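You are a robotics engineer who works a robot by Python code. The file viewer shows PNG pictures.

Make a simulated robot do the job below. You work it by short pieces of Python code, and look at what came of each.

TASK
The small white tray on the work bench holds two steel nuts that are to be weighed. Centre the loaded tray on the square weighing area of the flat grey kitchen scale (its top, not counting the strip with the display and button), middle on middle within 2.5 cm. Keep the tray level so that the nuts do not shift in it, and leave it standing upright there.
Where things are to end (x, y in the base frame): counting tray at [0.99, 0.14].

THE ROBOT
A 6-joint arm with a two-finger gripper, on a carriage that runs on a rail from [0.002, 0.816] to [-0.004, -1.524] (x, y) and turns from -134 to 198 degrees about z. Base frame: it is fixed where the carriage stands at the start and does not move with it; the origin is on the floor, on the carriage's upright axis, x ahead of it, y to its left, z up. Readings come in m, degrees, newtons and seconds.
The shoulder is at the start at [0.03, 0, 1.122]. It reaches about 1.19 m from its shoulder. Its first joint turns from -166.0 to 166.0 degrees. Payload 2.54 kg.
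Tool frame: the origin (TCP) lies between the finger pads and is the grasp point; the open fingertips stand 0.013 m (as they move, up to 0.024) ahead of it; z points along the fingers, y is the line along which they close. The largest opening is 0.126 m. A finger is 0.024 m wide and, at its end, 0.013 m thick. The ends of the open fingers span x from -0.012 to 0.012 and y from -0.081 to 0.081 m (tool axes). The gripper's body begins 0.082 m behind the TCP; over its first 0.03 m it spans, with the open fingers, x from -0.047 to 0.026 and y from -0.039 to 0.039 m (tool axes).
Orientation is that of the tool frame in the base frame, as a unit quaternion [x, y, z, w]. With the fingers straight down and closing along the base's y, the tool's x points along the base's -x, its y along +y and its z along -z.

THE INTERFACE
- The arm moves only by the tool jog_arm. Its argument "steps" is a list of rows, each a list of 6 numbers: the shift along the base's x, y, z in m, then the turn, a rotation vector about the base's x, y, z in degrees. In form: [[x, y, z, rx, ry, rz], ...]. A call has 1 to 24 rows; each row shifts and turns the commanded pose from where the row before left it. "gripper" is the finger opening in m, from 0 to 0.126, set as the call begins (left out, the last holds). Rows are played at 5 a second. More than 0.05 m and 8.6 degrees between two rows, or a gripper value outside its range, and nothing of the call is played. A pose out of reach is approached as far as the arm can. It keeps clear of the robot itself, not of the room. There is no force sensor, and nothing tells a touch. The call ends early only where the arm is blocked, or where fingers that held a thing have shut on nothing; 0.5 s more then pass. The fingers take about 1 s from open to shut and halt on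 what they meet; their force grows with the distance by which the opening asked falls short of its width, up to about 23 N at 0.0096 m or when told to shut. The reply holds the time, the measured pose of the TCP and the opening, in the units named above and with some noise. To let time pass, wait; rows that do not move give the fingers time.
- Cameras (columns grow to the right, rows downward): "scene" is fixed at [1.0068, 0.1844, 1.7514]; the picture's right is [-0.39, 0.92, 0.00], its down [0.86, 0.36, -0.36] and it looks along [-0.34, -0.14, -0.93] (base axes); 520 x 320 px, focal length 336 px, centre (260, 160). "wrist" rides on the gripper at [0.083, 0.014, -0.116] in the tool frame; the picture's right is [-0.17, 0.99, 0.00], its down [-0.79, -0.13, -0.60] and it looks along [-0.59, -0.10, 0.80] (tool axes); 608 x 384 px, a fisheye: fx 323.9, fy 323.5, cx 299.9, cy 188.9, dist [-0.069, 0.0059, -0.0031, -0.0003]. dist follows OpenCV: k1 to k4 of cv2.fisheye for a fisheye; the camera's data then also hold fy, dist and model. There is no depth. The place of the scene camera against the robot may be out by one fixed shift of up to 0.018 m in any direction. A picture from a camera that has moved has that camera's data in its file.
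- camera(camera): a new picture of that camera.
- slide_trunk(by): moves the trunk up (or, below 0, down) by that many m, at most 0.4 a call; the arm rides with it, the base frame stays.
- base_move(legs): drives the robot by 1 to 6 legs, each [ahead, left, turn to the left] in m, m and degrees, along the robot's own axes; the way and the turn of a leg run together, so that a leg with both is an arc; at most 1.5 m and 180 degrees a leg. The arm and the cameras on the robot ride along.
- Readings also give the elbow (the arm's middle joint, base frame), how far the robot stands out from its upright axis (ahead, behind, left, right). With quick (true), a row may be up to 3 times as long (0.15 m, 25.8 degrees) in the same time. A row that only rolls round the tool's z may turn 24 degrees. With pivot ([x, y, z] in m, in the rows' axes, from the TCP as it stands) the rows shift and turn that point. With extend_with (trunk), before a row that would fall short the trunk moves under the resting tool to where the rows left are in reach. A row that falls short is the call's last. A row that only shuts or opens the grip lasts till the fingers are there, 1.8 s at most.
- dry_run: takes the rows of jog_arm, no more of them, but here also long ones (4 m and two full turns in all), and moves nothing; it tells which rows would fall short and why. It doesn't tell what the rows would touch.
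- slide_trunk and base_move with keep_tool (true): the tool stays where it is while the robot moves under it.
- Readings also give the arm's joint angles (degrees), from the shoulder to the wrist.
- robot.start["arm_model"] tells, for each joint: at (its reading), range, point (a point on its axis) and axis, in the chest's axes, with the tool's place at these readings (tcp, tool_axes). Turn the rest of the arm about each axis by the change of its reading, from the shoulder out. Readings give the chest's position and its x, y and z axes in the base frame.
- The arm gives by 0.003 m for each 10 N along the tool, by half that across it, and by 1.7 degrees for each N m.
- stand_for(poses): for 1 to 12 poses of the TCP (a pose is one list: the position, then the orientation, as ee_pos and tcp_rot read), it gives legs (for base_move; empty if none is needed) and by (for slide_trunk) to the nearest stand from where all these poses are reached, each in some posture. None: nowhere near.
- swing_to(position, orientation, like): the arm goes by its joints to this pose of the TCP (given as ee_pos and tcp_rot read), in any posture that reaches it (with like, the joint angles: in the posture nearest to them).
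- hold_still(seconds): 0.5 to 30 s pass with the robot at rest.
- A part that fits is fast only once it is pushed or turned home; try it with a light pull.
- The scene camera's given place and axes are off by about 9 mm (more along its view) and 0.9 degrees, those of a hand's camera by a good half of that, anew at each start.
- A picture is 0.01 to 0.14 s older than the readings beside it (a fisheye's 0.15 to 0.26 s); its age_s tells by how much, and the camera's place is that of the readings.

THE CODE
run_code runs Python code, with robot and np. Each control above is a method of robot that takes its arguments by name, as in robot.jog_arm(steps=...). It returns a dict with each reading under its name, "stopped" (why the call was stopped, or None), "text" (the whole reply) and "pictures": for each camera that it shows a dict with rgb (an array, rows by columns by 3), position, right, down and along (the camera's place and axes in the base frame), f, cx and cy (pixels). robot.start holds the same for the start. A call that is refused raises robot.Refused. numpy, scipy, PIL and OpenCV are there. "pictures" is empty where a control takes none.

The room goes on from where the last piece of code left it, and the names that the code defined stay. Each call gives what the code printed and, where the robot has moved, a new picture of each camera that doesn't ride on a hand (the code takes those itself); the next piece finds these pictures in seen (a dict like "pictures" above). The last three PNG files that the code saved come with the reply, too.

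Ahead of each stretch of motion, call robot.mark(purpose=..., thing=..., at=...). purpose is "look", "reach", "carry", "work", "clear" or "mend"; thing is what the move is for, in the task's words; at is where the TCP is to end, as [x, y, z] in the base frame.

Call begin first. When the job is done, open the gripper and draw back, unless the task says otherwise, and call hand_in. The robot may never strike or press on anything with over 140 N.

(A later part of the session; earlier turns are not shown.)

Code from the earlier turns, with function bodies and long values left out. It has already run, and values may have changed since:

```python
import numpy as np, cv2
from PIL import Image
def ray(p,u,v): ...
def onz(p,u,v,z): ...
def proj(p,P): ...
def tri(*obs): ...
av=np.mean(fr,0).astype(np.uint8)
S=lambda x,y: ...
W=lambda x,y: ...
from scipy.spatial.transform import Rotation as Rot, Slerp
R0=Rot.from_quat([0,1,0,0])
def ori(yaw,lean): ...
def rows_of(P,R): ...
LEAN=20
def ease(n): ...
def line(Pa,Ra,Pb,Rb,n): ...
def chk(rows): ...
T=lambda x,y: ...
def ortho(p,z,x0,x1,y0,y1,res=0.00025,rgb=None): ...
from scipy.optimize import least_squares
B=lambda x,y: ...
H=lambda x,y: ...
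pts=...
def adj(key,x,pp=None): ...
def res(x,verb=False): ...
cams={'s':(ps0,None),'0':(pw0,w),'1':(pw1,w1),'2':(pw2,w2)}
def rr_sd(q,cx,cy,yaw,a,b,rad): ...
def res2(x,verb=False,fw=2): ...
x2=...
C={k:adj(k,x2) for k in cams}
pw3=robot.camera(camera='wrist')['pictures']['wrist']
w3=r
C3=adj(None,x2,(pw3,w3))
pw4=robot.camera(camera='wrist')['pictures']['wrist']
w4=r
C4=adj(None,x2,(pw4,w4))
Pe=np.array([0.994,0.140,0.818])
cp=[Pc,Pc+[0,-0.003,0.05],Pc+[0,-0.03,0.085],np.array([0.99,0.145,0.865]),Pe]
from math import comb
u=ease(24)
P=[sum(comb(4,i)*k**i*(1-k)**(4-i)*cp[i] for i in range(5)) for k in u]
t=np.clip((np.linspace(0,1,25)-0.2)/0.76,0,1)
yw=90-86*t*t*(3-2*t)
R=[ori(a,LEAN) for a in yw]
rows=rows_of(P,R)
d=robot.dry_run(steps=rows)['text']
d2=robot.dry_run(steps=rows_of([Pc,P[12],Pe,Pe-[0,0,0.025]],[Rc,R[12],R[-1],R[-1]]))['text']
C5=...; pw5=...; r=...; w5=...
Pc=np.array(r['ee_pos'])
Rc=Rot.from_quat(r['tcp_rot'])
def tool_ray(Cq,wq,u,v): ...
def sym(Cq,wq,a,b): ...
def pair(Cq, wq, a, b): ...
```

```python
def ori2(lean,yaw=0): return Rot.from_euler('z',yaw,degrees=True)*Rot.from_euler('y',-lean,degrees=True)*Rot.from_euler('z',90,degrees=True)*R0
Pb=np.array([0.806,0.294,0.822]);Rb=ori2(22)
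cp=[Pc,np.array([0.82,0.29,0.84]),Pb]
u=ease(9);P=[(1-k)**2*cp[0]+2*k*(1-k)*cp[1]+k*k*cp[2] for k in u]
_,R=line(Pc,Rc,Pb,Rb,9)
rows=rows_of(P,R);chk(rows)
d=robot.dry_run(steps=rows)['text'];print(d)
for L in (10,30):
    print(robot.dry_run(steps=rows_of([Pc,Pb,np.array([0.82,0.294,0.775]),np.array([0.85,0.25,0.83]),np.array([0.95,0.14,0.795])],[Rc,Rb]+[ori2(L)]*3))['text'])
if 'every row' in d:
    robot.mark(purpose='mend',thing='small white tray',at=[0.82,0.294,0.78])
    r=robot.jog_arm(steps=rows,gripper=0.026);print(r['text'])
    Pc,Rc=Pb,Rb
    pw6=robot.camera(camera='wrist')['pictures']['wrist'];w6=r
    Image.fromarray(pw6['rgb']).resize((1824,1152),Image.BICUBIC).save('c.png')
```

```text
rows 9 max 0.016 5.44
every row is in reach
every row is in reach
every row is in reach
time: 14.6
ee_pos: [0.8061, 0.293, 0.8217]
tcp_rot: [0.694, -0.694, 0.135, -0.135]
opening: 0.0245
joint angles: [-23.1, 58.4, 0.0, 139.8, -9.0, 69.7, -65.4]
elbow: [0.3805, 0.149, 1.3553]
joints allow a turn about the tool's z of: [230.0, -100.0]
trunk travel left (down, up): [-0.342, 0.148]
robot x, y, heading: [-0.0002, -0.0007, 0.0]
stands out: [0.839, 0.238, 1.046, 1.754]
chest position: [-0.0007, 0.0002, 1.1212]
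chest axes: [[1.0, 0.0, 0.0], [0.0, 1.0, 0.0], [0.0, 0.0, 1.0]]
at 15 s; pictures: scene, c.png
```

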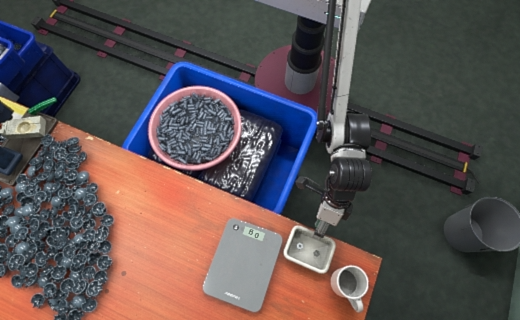

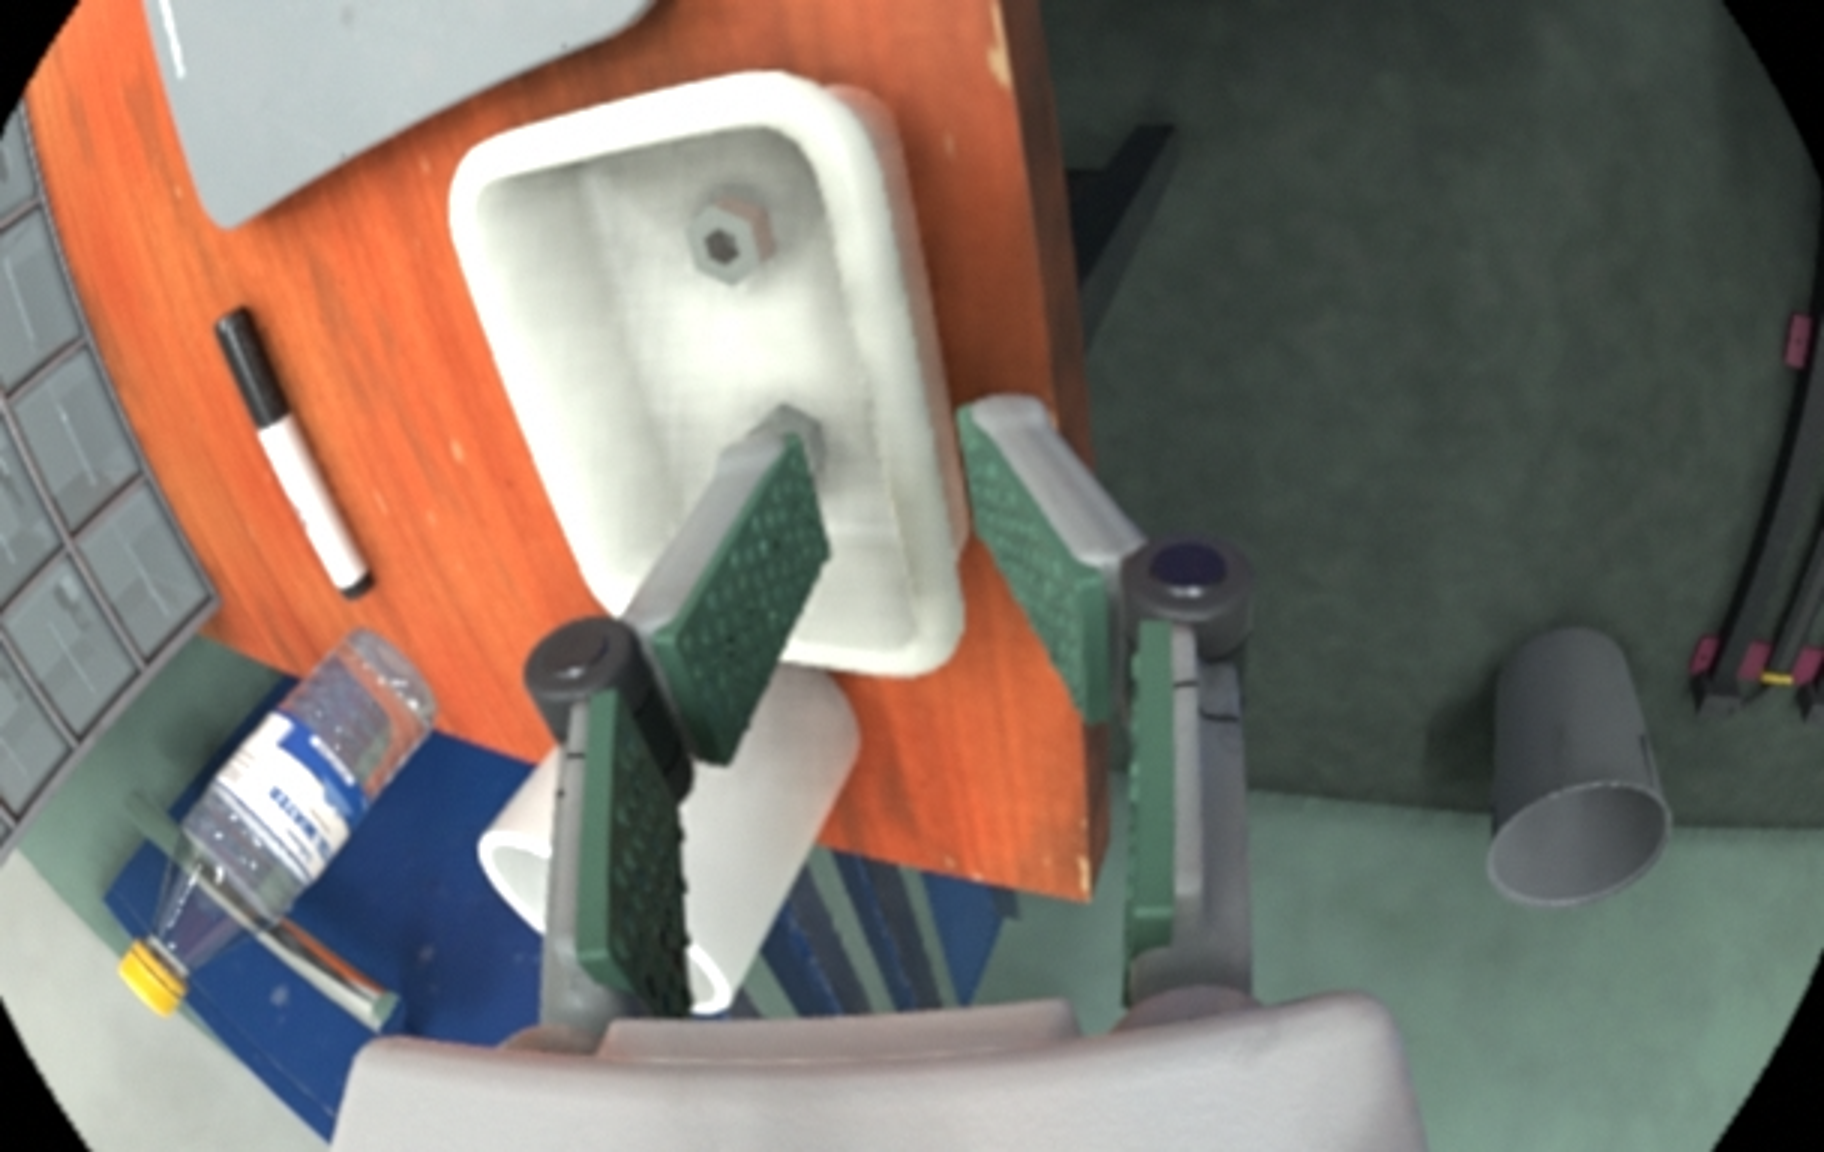

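```python
cams.update({'3':(pw3,w3),'5':(pw5,w5),'6':(pw6,w6)})
pts['nut1']['3']=T(859,326);pts['nut2']['3']=T(916,542)
pts['corner'].update({'3':T(1171,775),'6':T(1090,902)})
pts['chip'].update({'3':T(302,578),'6':T(458,450)})
pts['spot'].update({'5':T(303,131),'6':T(350,22)})
pts['chip2'].update({'3':T(1180,48),'6':T(950,145)})
pts['chip3'].update({'3':T(283,657),'6':T(432,518)})
pts['yellow'].update({'3':T(1561,302),'5':T(1675,137),'6':T(1777,679)})
pts['nut1b']={'5':T(944,173),'6':T(720,244)}
names=list(pts)
fing=[((595,477),(1178,385)),((530,675),(1243,570)),((468,523),(1328,390)),((442,706),(1350,588)),((799,434),(957,410)),((664,633),(1084,571))]
def res3(x,verb=False):
    C={k:adj(k,x) for k in cams};o=[x[0:3]/0.003,x[3:6]/np.radians(0.4),x[6:9]/0.011,x[9:12]/np.radians(0.6)]
    n0=12+3*len(names)
    for j,k in enumerate('012356'):
        dd=x[n0+6*j:n0+6*j+6];C[k]['position']=C[k]['position']+dd[:3];Rr=Rot.from_rotvec(dd[3:])
        for a in('right','down','along'):C[k][a]=Rr.apply(C[k][a])
        o+=[dd[:3]/0.0007,dd[3:]/np.radians(0.1)]
    X={n:x[12+3*i:15+3*i] for i,n in enumerate(names)}
    for n in names:
        e=[proj(C[k],X[n])[0]-uv for k,uv in pts[n].items()]
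        o+=[v/0.6 for v in e]
        if verb:print(n,X[n].round(4),np.abs(e).max().round(1))
    zz=np.array([X[n][2] for n in('corner','chip','chip2','chip3','chip4','chip5')]);o.append((zz-zz.mean())/0.001)
    zz=np.array([X[n][2] for n in('logo','spot','button','disp')]);o.append((zz-zz.mean())/0.001)
    o.append([(X['yellow'][2]-0.02)/0.03])
    Cq=adj('6',x)
    for a,b in fing:
        o1,d1=tool_ray(Cq,w6,*T(*a));o2,d2=tool_ray(Cq,w6,*T(*b))
        A=o1+d1*(0.0117-o1[0])/d1[0];Bq=o2+d2*(0.0117-o2[0])/d2[0]
        o.append([(A[1]+Bq[1])/0.0015,(A[2]-Bq[2])/0.0015])
        if verb:print('fing',A.round(4),Bq.round(4))
    if verb: return C
    return np.concatenate(o)
xi=np.r_[x2[:12],np.concatenate([tri(*[(adj(k,x2),*uv) for k,uv in pts[n].items()])[0] for n in names]),np.zeros(36)]
sol=least_squares(res3,xi,x_scale=0.01,loss='soft_l1',max_nfev=15);x3=sol.x
C=res3(x3,True);print(sol.cost,x3[:3].round(4),np.degrees(x3[3:6]).round(2))
sc=np.mean([robot.camera(camera='scene')['pictures']['scene']['rgb'] for i in range(4)],0).astype(np.uint8)
Image.fromarray(np.vstack([np.hstack([ortho(C['5'],z,0.79,0.94,0.21,0.38),ortho(C['6'],z,0.79,0.94,0.21,0.38),ortho(C['s'],z,0.79,0.94,0.21,0.38,rgb=sc)]) for z in (0.784,0.745)])).save('b.png')
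wv=np.mean([robot.camera(camera='wrist')['pictures']['wrist']['rgb'] for i in range(4)],0).astype(np.uint8)
Image.fromarray(wv[10:240,140:380]).resize((1440,1380),Image.BICUBIC).save('c.png')
```

```text
nut1 [0.8629 0.2828 0.7565] 0.4
nut2 [0.8629 0.3324 0.7572] 0.3
corner [0.8027 0.4992 0.7448] 0.4
chip [1.0019 0.3283 0.7451] 0.7
logo [1.0655 0.1431 0.7646] 0.3
spot [0.9582 0.1822 0.7641] 2.6
button [0.8921 0.075  0.7645] 0.2
disp [0.8884 0.13   0.7644] 0.2
pen [1.1074 0.31   0.7557] 0.2
chip2 [0.8161 0.252  0.7453] 0.4
chip3 [1.036  0.3583 0.7453] 0.9
chip4 [ 0.9353 -0.3077  0.7447] 0.2
chip5 [ 0.8138 -0.4899  0.745 ] 0.2
yellow [-0.0133  1.0151 -0.0015] 3.0
nut1b [0.8652 0.2658 0.7589] 0.7
fing [ 0.0117 -0.0471  0.0181] [0.0117 0.0467 0.0182]
fing [ 0.0117 -0.0427 -0.0303] [ 0.0117  0.043  -0.0286]
fing [ 0.0117 -0.0695  0.0109] [0.0117 0.0694 0.0111]
fing [ 0.0117 -0.055  -0.0345] [ 0.0117  0.0543 -0.0347]
fing [ 0.0117 -0.0126  0.0201] [0.0117 0.0123 0.0198]
fing [ 0.0117 -0.0253 -0.0254] [ 0.0117  0.025  -0.0246]
36.10564919549456 [-0.0024  0.0026  0.0025] [0.1  0.51 0.64]
at 15 s; pictures: c.png
```

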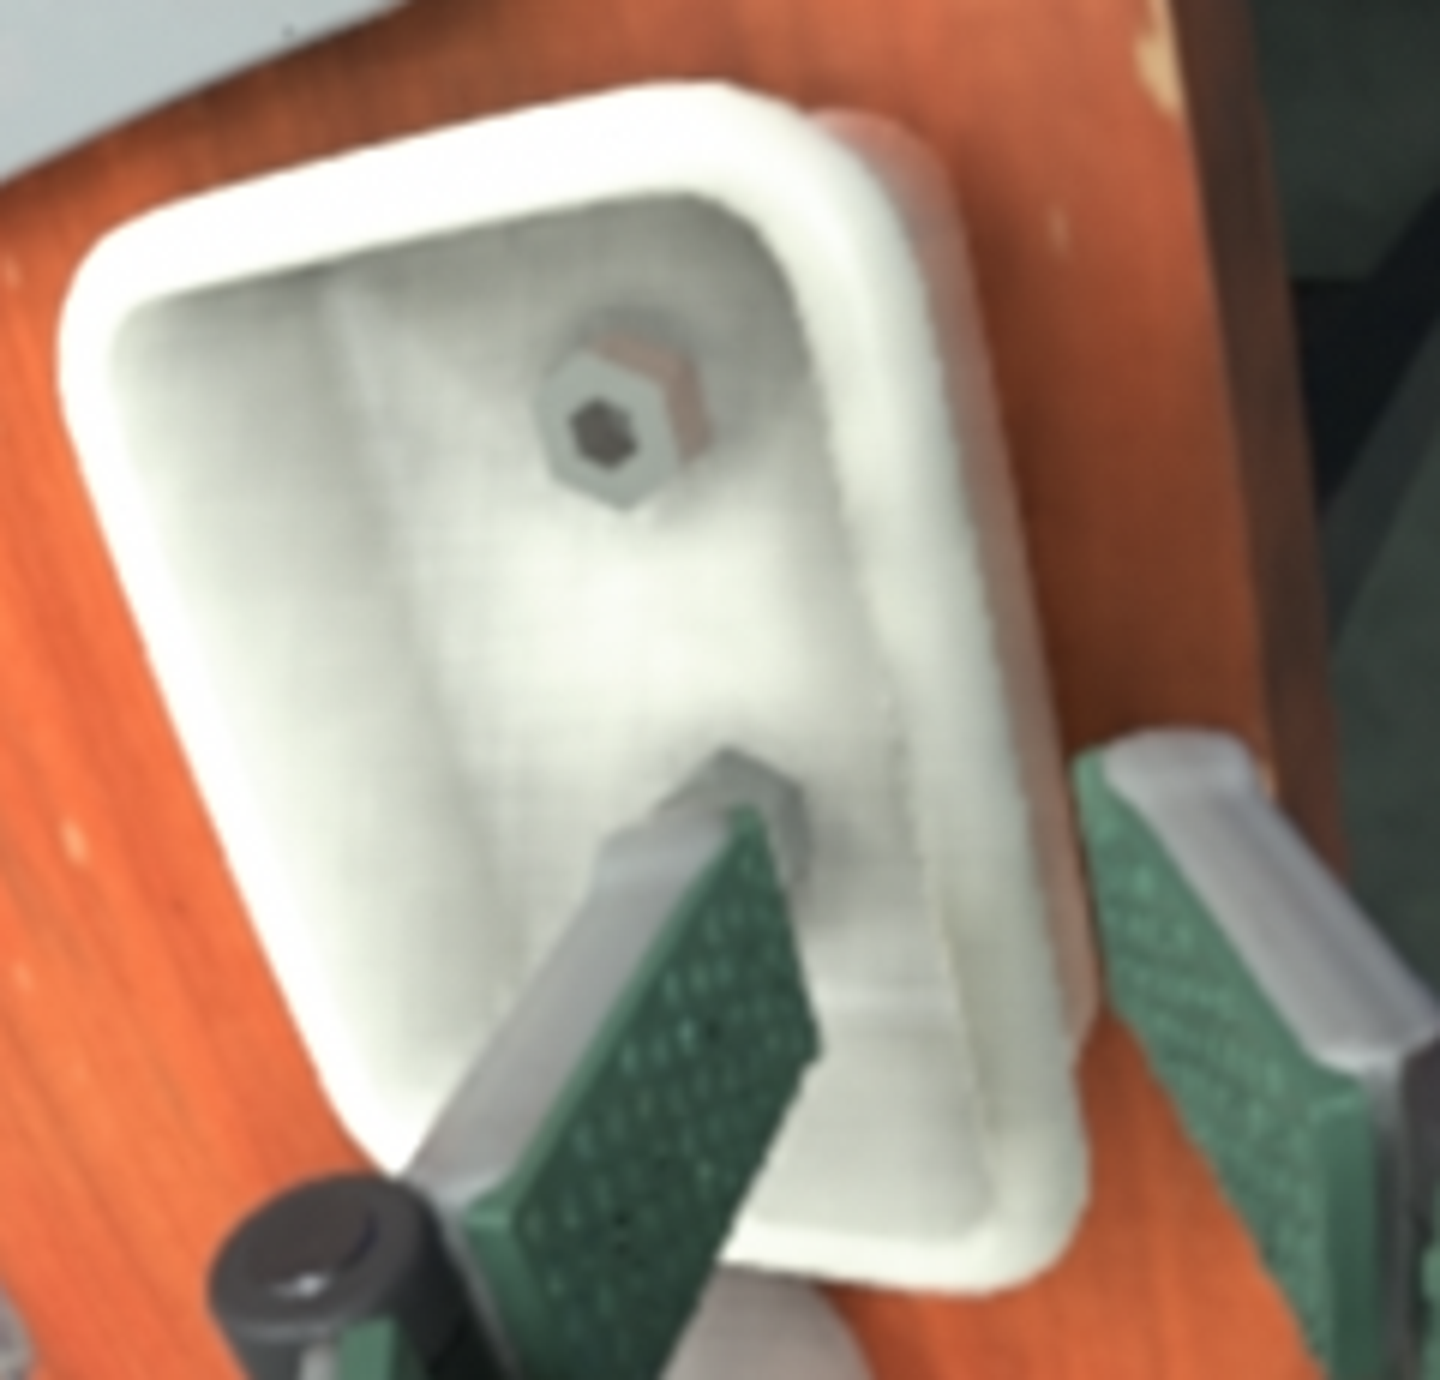

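View /workdir/runs/start0/b.png

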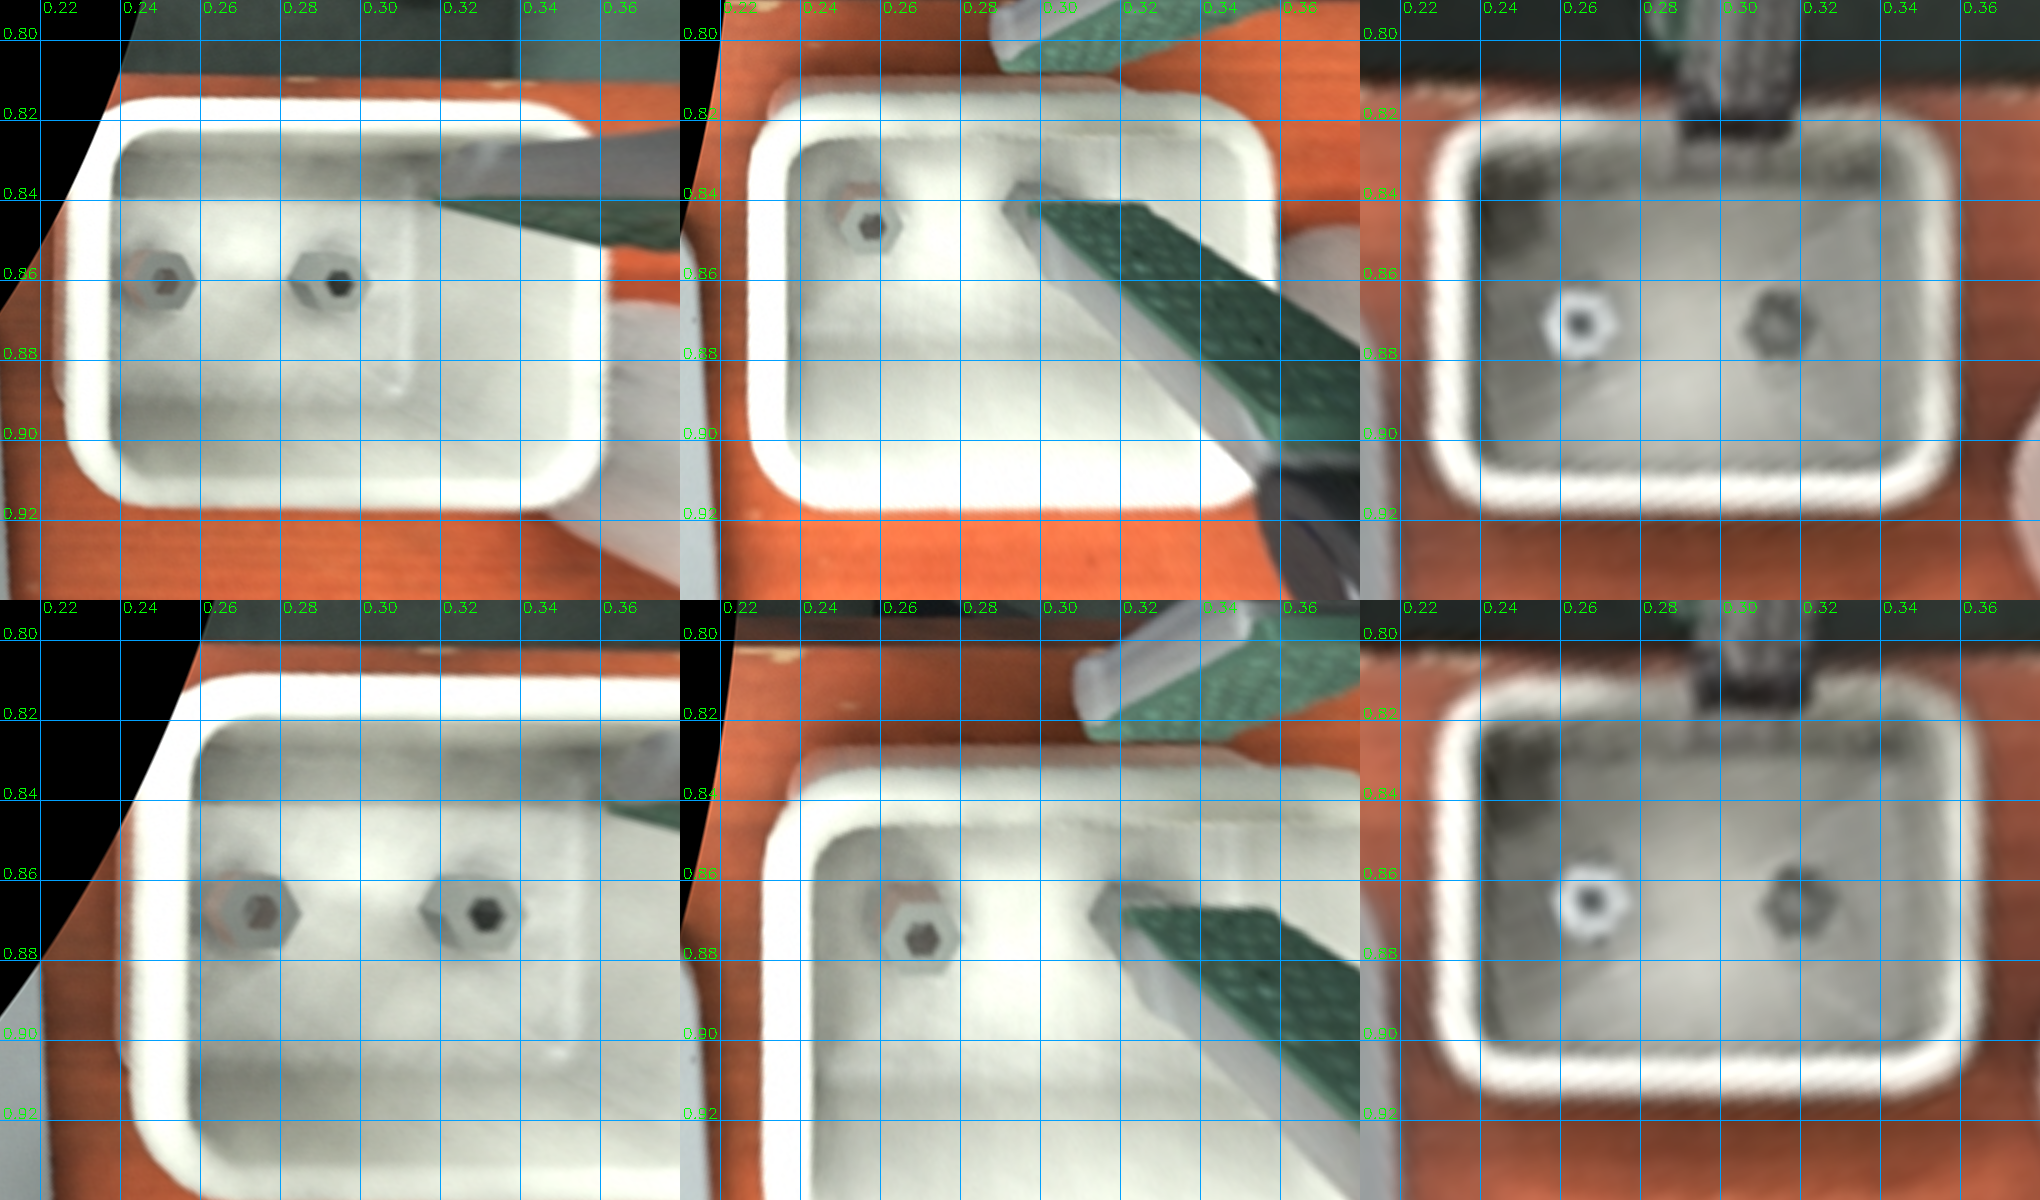

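```python
Pb=np.array([0.8155,0.2935,0.783]);Rb=ori2(24)
P,R=line(Pc,Rc,Pb,Rb,6)
rows=rows_of(P,R);chk(rows)
robot.mark(purpose='mend',thing='small white tray',at=Pb.tolist())
r=robot.jog_arm(steps=rows);print(r['text'])
Pc,Rc=Pb,Rb
def wshot(r):
    q=robot.camera(camera='wrist')['pictures']['wrist'];return q,adj(None,x3,(q,r))
pw7,C7=wshot(r);w7=r
Image.fromarray(pw7['rgb']).resize((1824,1152),Image.BICUBIC).save('c.png')
```

```text
rows 6 max 0.0097 0.48
time: 16.3
ee_pos: [0.816, 0.2923, 0.7823]
tcp_rot: [-0.691, 0.692, -0.146, 0.15]
opening: 0.0245
joint angles: [-23.0, 62.8, 0.0, 142.6, -9.7, 67.8, -65.1]
elbow: [0.3944, 0.1536, 1.3262]
joints allow a turn about the tool's z of: [230.0, -100.0]
trunk travel left (down, up): [-0.342, 0.148]
robot x, y, heading: [-0.0002, -0.0007, 0.0]
stands out: [0.847, 0.238, 1.046, 1.754]
chest position: [-0.0006, 0.0002, 1.1212]
chest axes: [[1.0, 0.0, -0.0001], [0.0, 1.0, 0.0], [0.0001, 0.0, 1.0]]
at 16 s; pictures: scene, c.png
```

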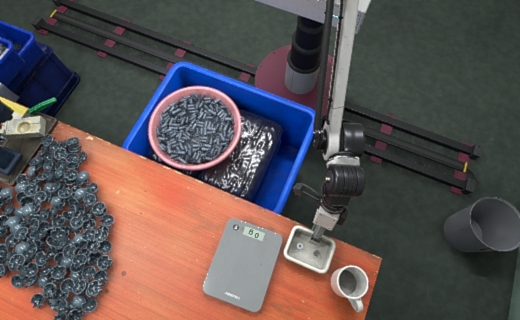

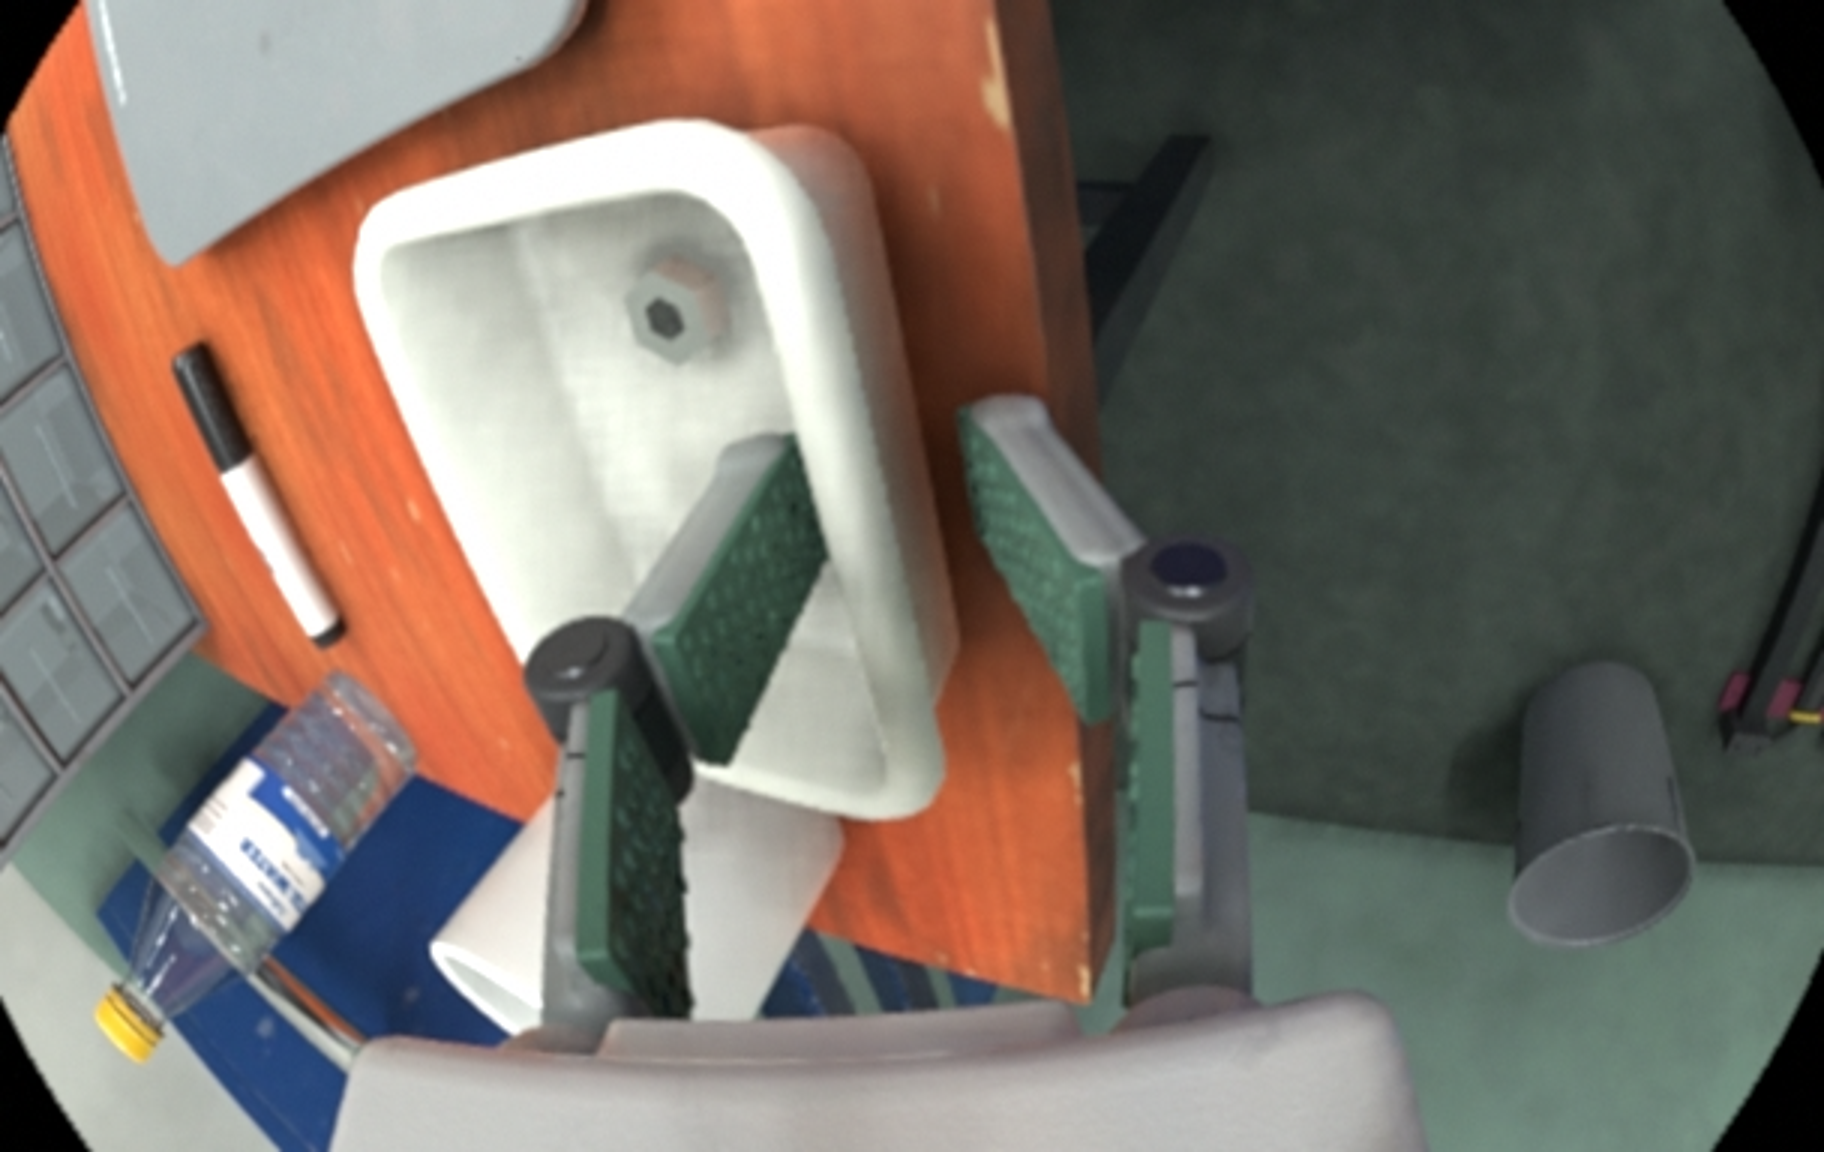

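```python
r=robot.jog_arm(steps=[[0]*6],gripper=0.0035);print(r['text'])
pw8,C8=wshot(r);w8=r
Image.fromarray(pw8['rgb']).resize((1824,1152),Image.BICUBIC).save('c.png')
Image.fromarray(np.hstack([ortho(q,0.784,0.79,0.94,0.21,0.38) for q in (C7,C8)])).save('b.png')
```

```text
time: 17.1
ee_pos: [0.8159, 0.2924, 0.7823]
tcp_rot: [-0.691, 0.692, -0.146, 0.15]
opening: 0.0042
joint angles: [-23.0, 62.8, 0.0, 142.6, -9.6, 67.8, -65.1]
elbow: [0.3944, 0.1536, 1.3262]
joints allow a turn about the tool's z of: [230.0, -100.0]
trunk travel left (down, up): [-0.342, 0.148]
robot x, y, heading: [-0.0002, -0.0007, 0.0]
stands out: [0.842, 0.238, 1.046, 1.754]
chest position: [-0.0007, 0.0002, 1.1212]
chest axes: [[1.0, 0.0, 0.0], [0.0, 1.0, 0.0], [0.0, 0.0, 1.0]]
at 17 s; pictures: scene, c.png, b.png
```

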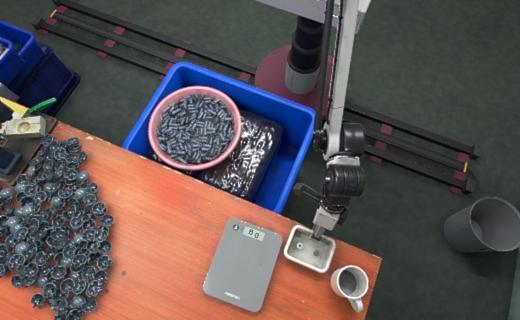

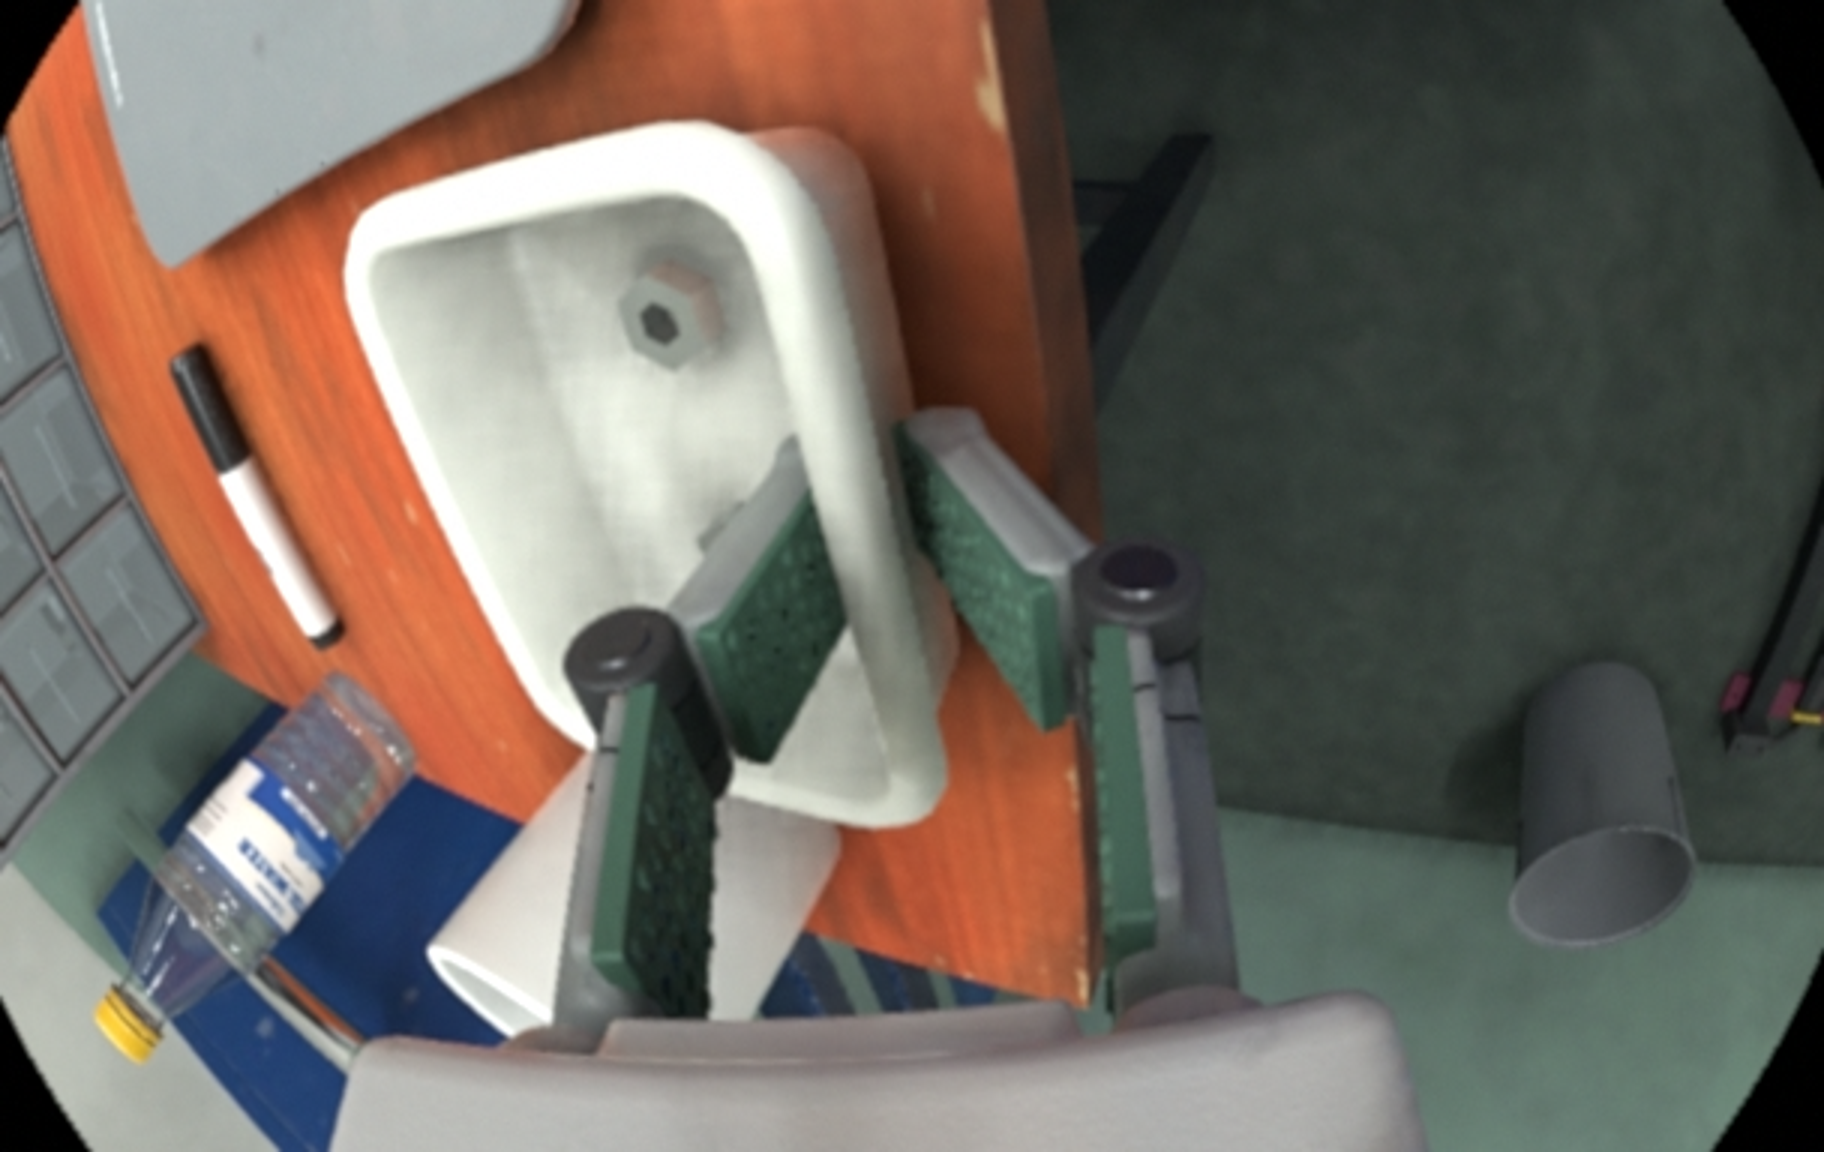

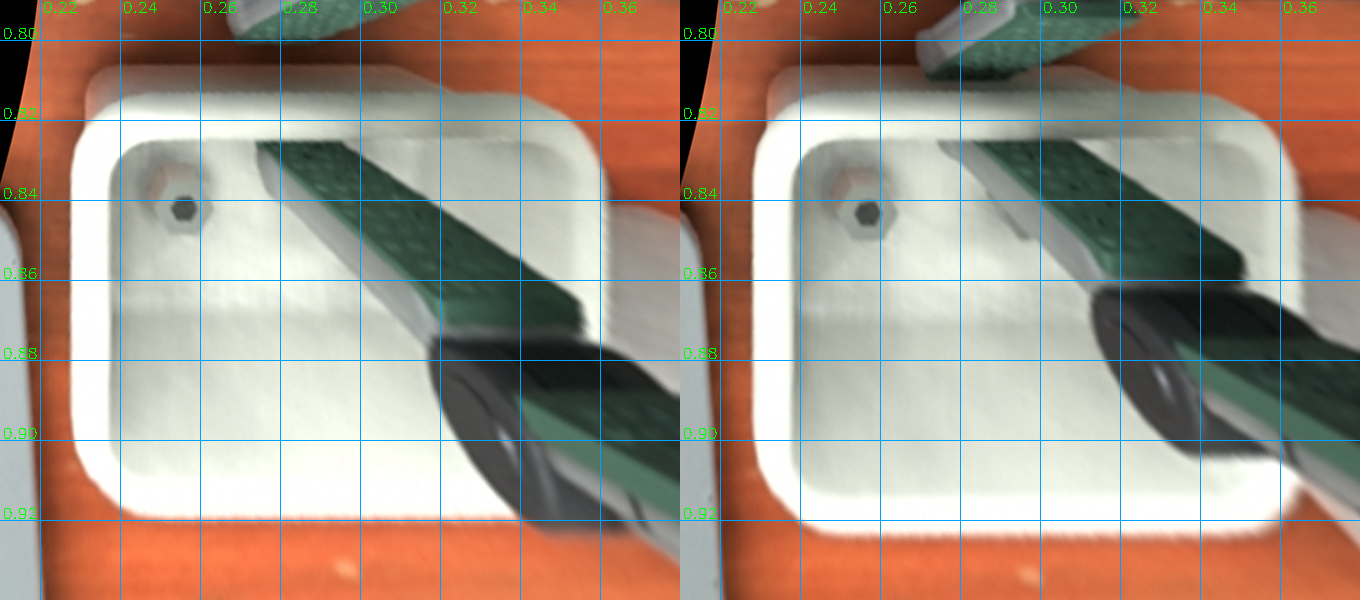

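```python
Pg=Pc.copy()
Pb=Pc+[0,0,0.012]
P,R=line(Pc,Rc,Pb,Rc,4)
robot.mark(purpose='carry',thing='small white tray',at=[0.945,0.14,0.803])
r=robot.jog_arm(steps=rows_of(P,R));print(r['text'])
Pc=Pb
pw9,C9=wshot(r);w9=r
Image.fromarray(pw9['rgb']).resize((1824,1152),Image.BICUBIC).save('c.png')
g=lambda q:cv2.cvtColor(q['rgb'],cv2.COLOR_RGB2GRAY)
Image.fromarray(np.dstack([g(pw8),g(pw9),g(pw9)])[20:300,90:400]).resize((1240,1120),Image.BICUBIC).save('b.png')
```

```text
time: 18.3
ee_pos: [0.815, 0.2928, 0.7949]
tcp_rot: [-0.691, 0.692, -0.146, 0.15]
opening: 0.0042
joint angles: [-23.0, 61.5, 0.0, 141.8, -9.6, 67.8, -65.1]
elbow: [0.3893, 0.1535, 1.334]
joints allow a turn about the tool's z of: [230.0, -100.0]
trunk travel left (down, up): [-0.342, 0.148]
robot x, y, heading: [-0.0002, -0.0007, 0.0]
stands out: [0.842, 0.238, 1.046, 1.754]
chest position: [-0.0007, 0.0002, 1.1212]
chest axes: [[1.0, 0.0, 0.0], [0.0, 1.0, 0.0], [0.0, 0.0, 1.0]]
at 18 s; pictures: scene, c.png, b.png
```

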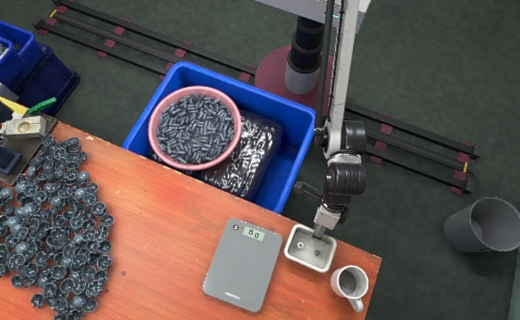

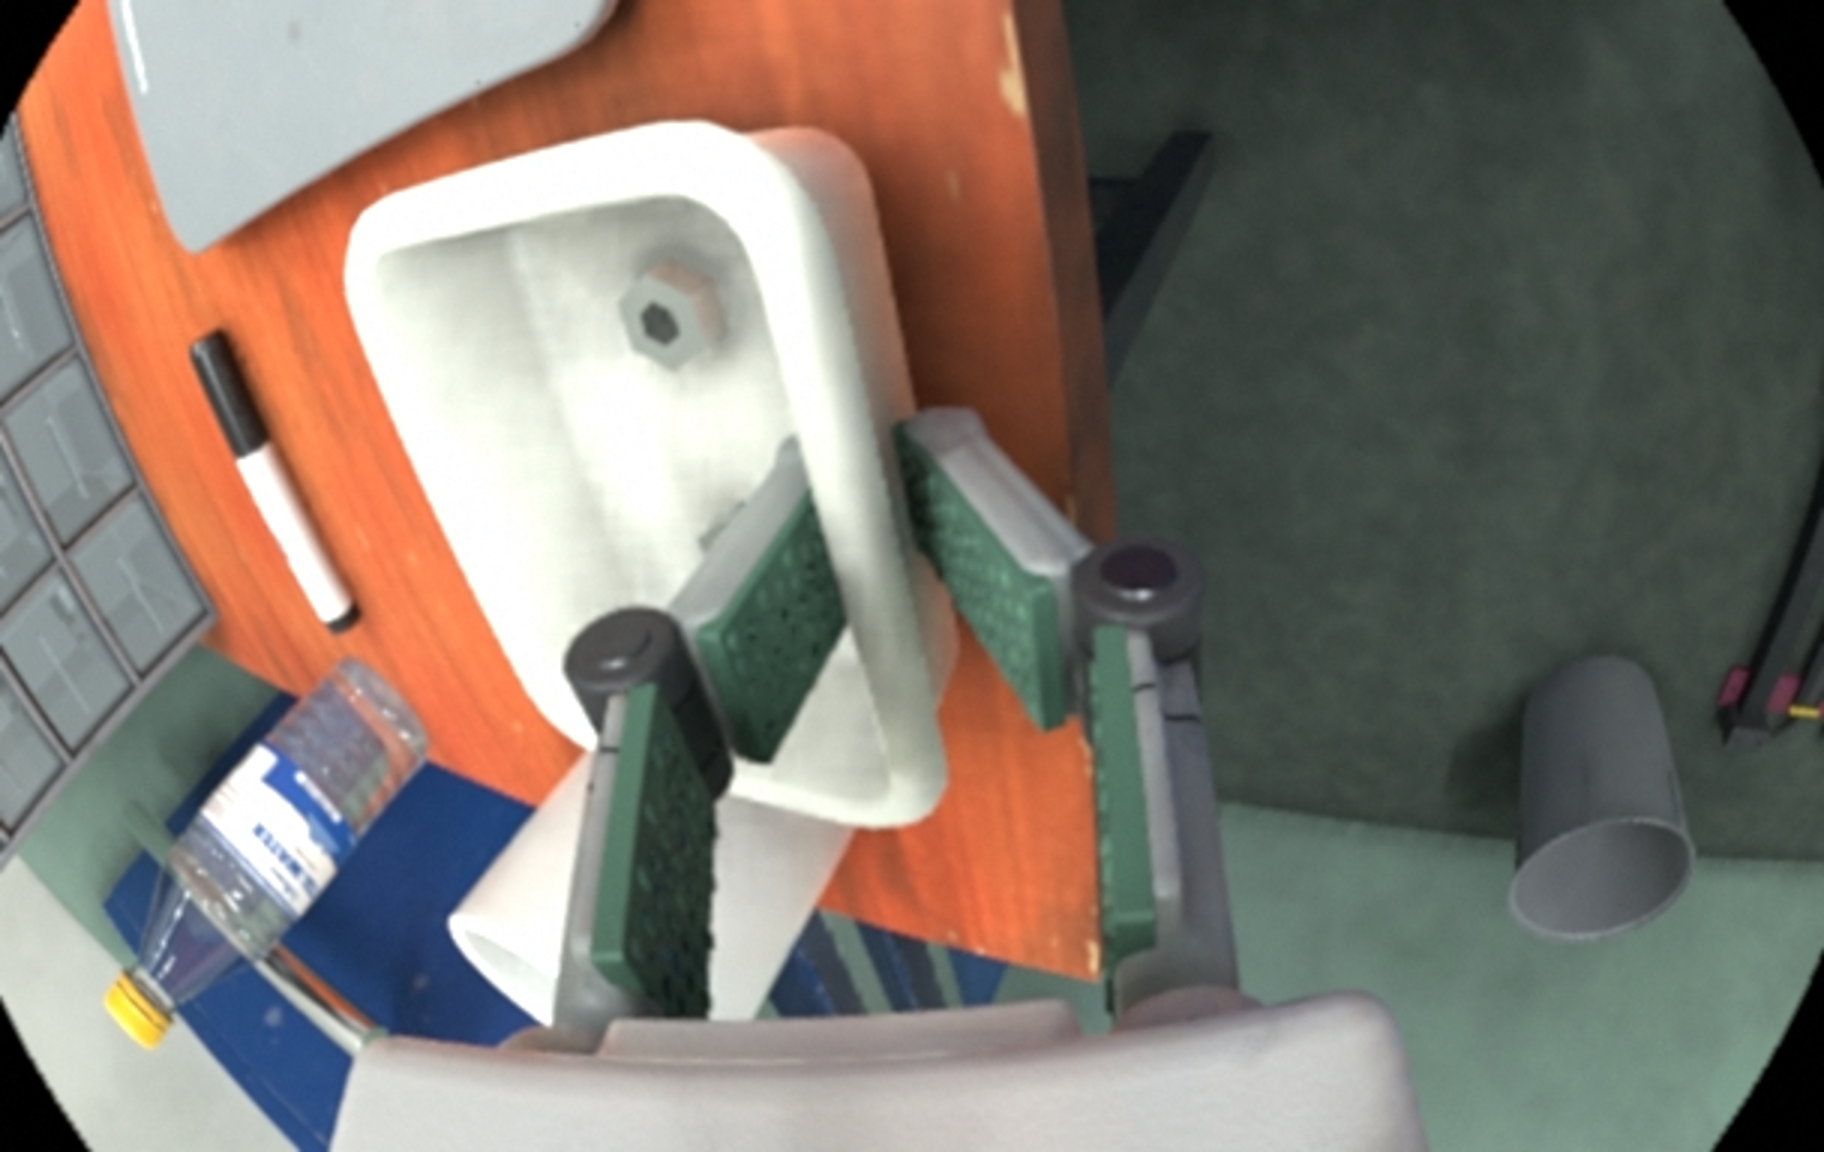

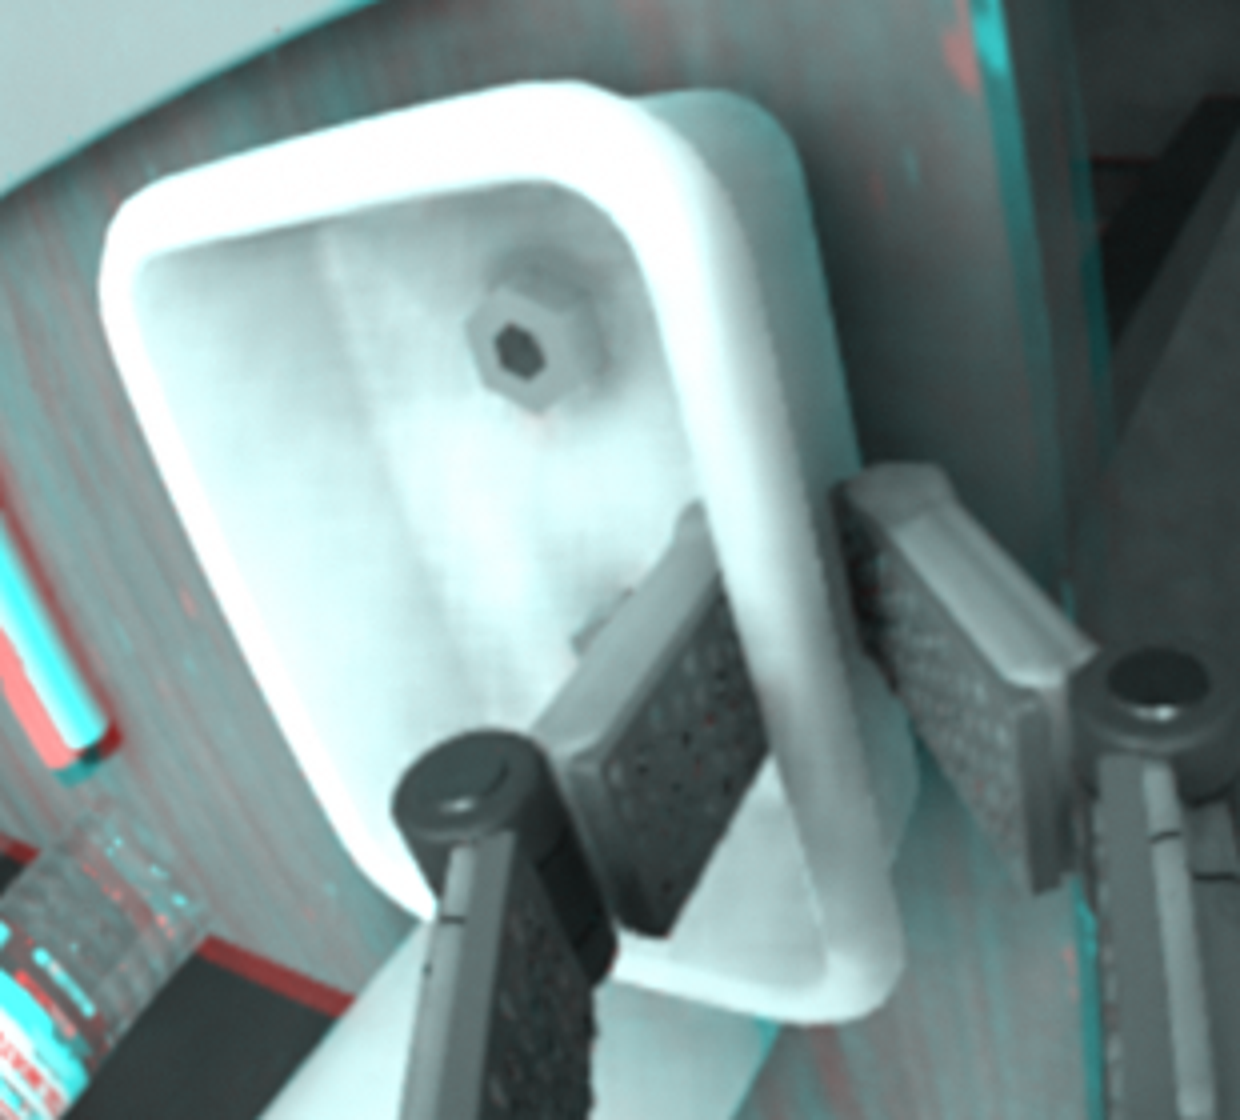

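```python
Pe=np.array([0.9445,0.137,0.815]);Re=ori2(23,3.5)
cp=[Pc,Pc+[0,0,0.04],Pc+[0.01,-0.015,0.05],np.array([0.9445,0.137,0.835]),Pe]
n=18;u=ease(n)
P=[sum(comb(4,i)*k**i*(1-k)**(4-i)*cp[i] for i in range(5)) for k in u]
_,R=line(Pc,Rc,Pe,Re,n)
rows=rows_of(P,R);chk(rows);print(np.round(P,3)[::2])
print('max acc',np.linalg.norm(np.diff(P,2,axis=0),axis=1).max()*25)
d=robot.dry_run(steps=rows+[[0,0,-0.015,0,0,0]])['text'];print(d)
if 'every row' in d:
    robot.mark(purpose='carry',thing='small white tray',at=[0.9445,0.137,0.803])
    r=robot.jog_arm(steps=rows);print(r['text'])
    Pc,Rc=Pe,Re
    pw10,C10=wshot(r);w10=r
    Image.fromarray(pw10['rgb']).resize((1824,1152),Image.BICUBIC).save('c.png')
    sc=robot.camera(camera='scene')['pictures']['scene']['rgb']
    Image.fromarray(np.hstack([ortho(C['s'],0.7645,0.84,1.11,0.03,0.25,0.0003,rgb=sc),ortho(C10,0.7645,0.84,1.11,0.03,0.25,0.0003)])).save('b.png')
```

```text
rows 18 max 0.0278 0.3
[[0.816 0.294 0.795]
 [0.816 0.293 0.8  ]
 [0.817 0.291 0.812]
 [0.825 0.281 0.825]
 [0.845 0.257 0.833]
 [0.877 0.218 0.835]
 [0.911 0.177 0.831]
 [0.935 0.148 0.824]
 [0.944 0.138 0.818]
 [0.944 0.137 0.815]]
max acc 0.156364354318634
every row is in reach
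time: 22.3
ee_pos: [0.9446, 0.1367, 0.8157]
tcp_rot: [0.711, -0.673, 0.14, -0.146]
opening: 0.0042
joint angles: [-9.1, 67.4, 0.0, 129.4, -2.6, 66.9, -83.5]
elbow: [0.4385, 0.0643, 1.293]
joints allow a turn about the tool's z of: [250.0, -80.0]
trunk travel left (down, up): [-0.342, 0.148]
robot x, y, heading: [-0.0002, -0.0007, 0.0]
stands out: [0.972, 0.238, 1.046, 1.754]
chest position: [-0.0006, 0.0002, 1.1212]
chest axes: [[1.0, 0.0, -0.0001], [0.0, 1.0, 0.0], [0.0001, 0.0, 1.0]]
at 22 s; pictures: scene, c.png, b.png
```

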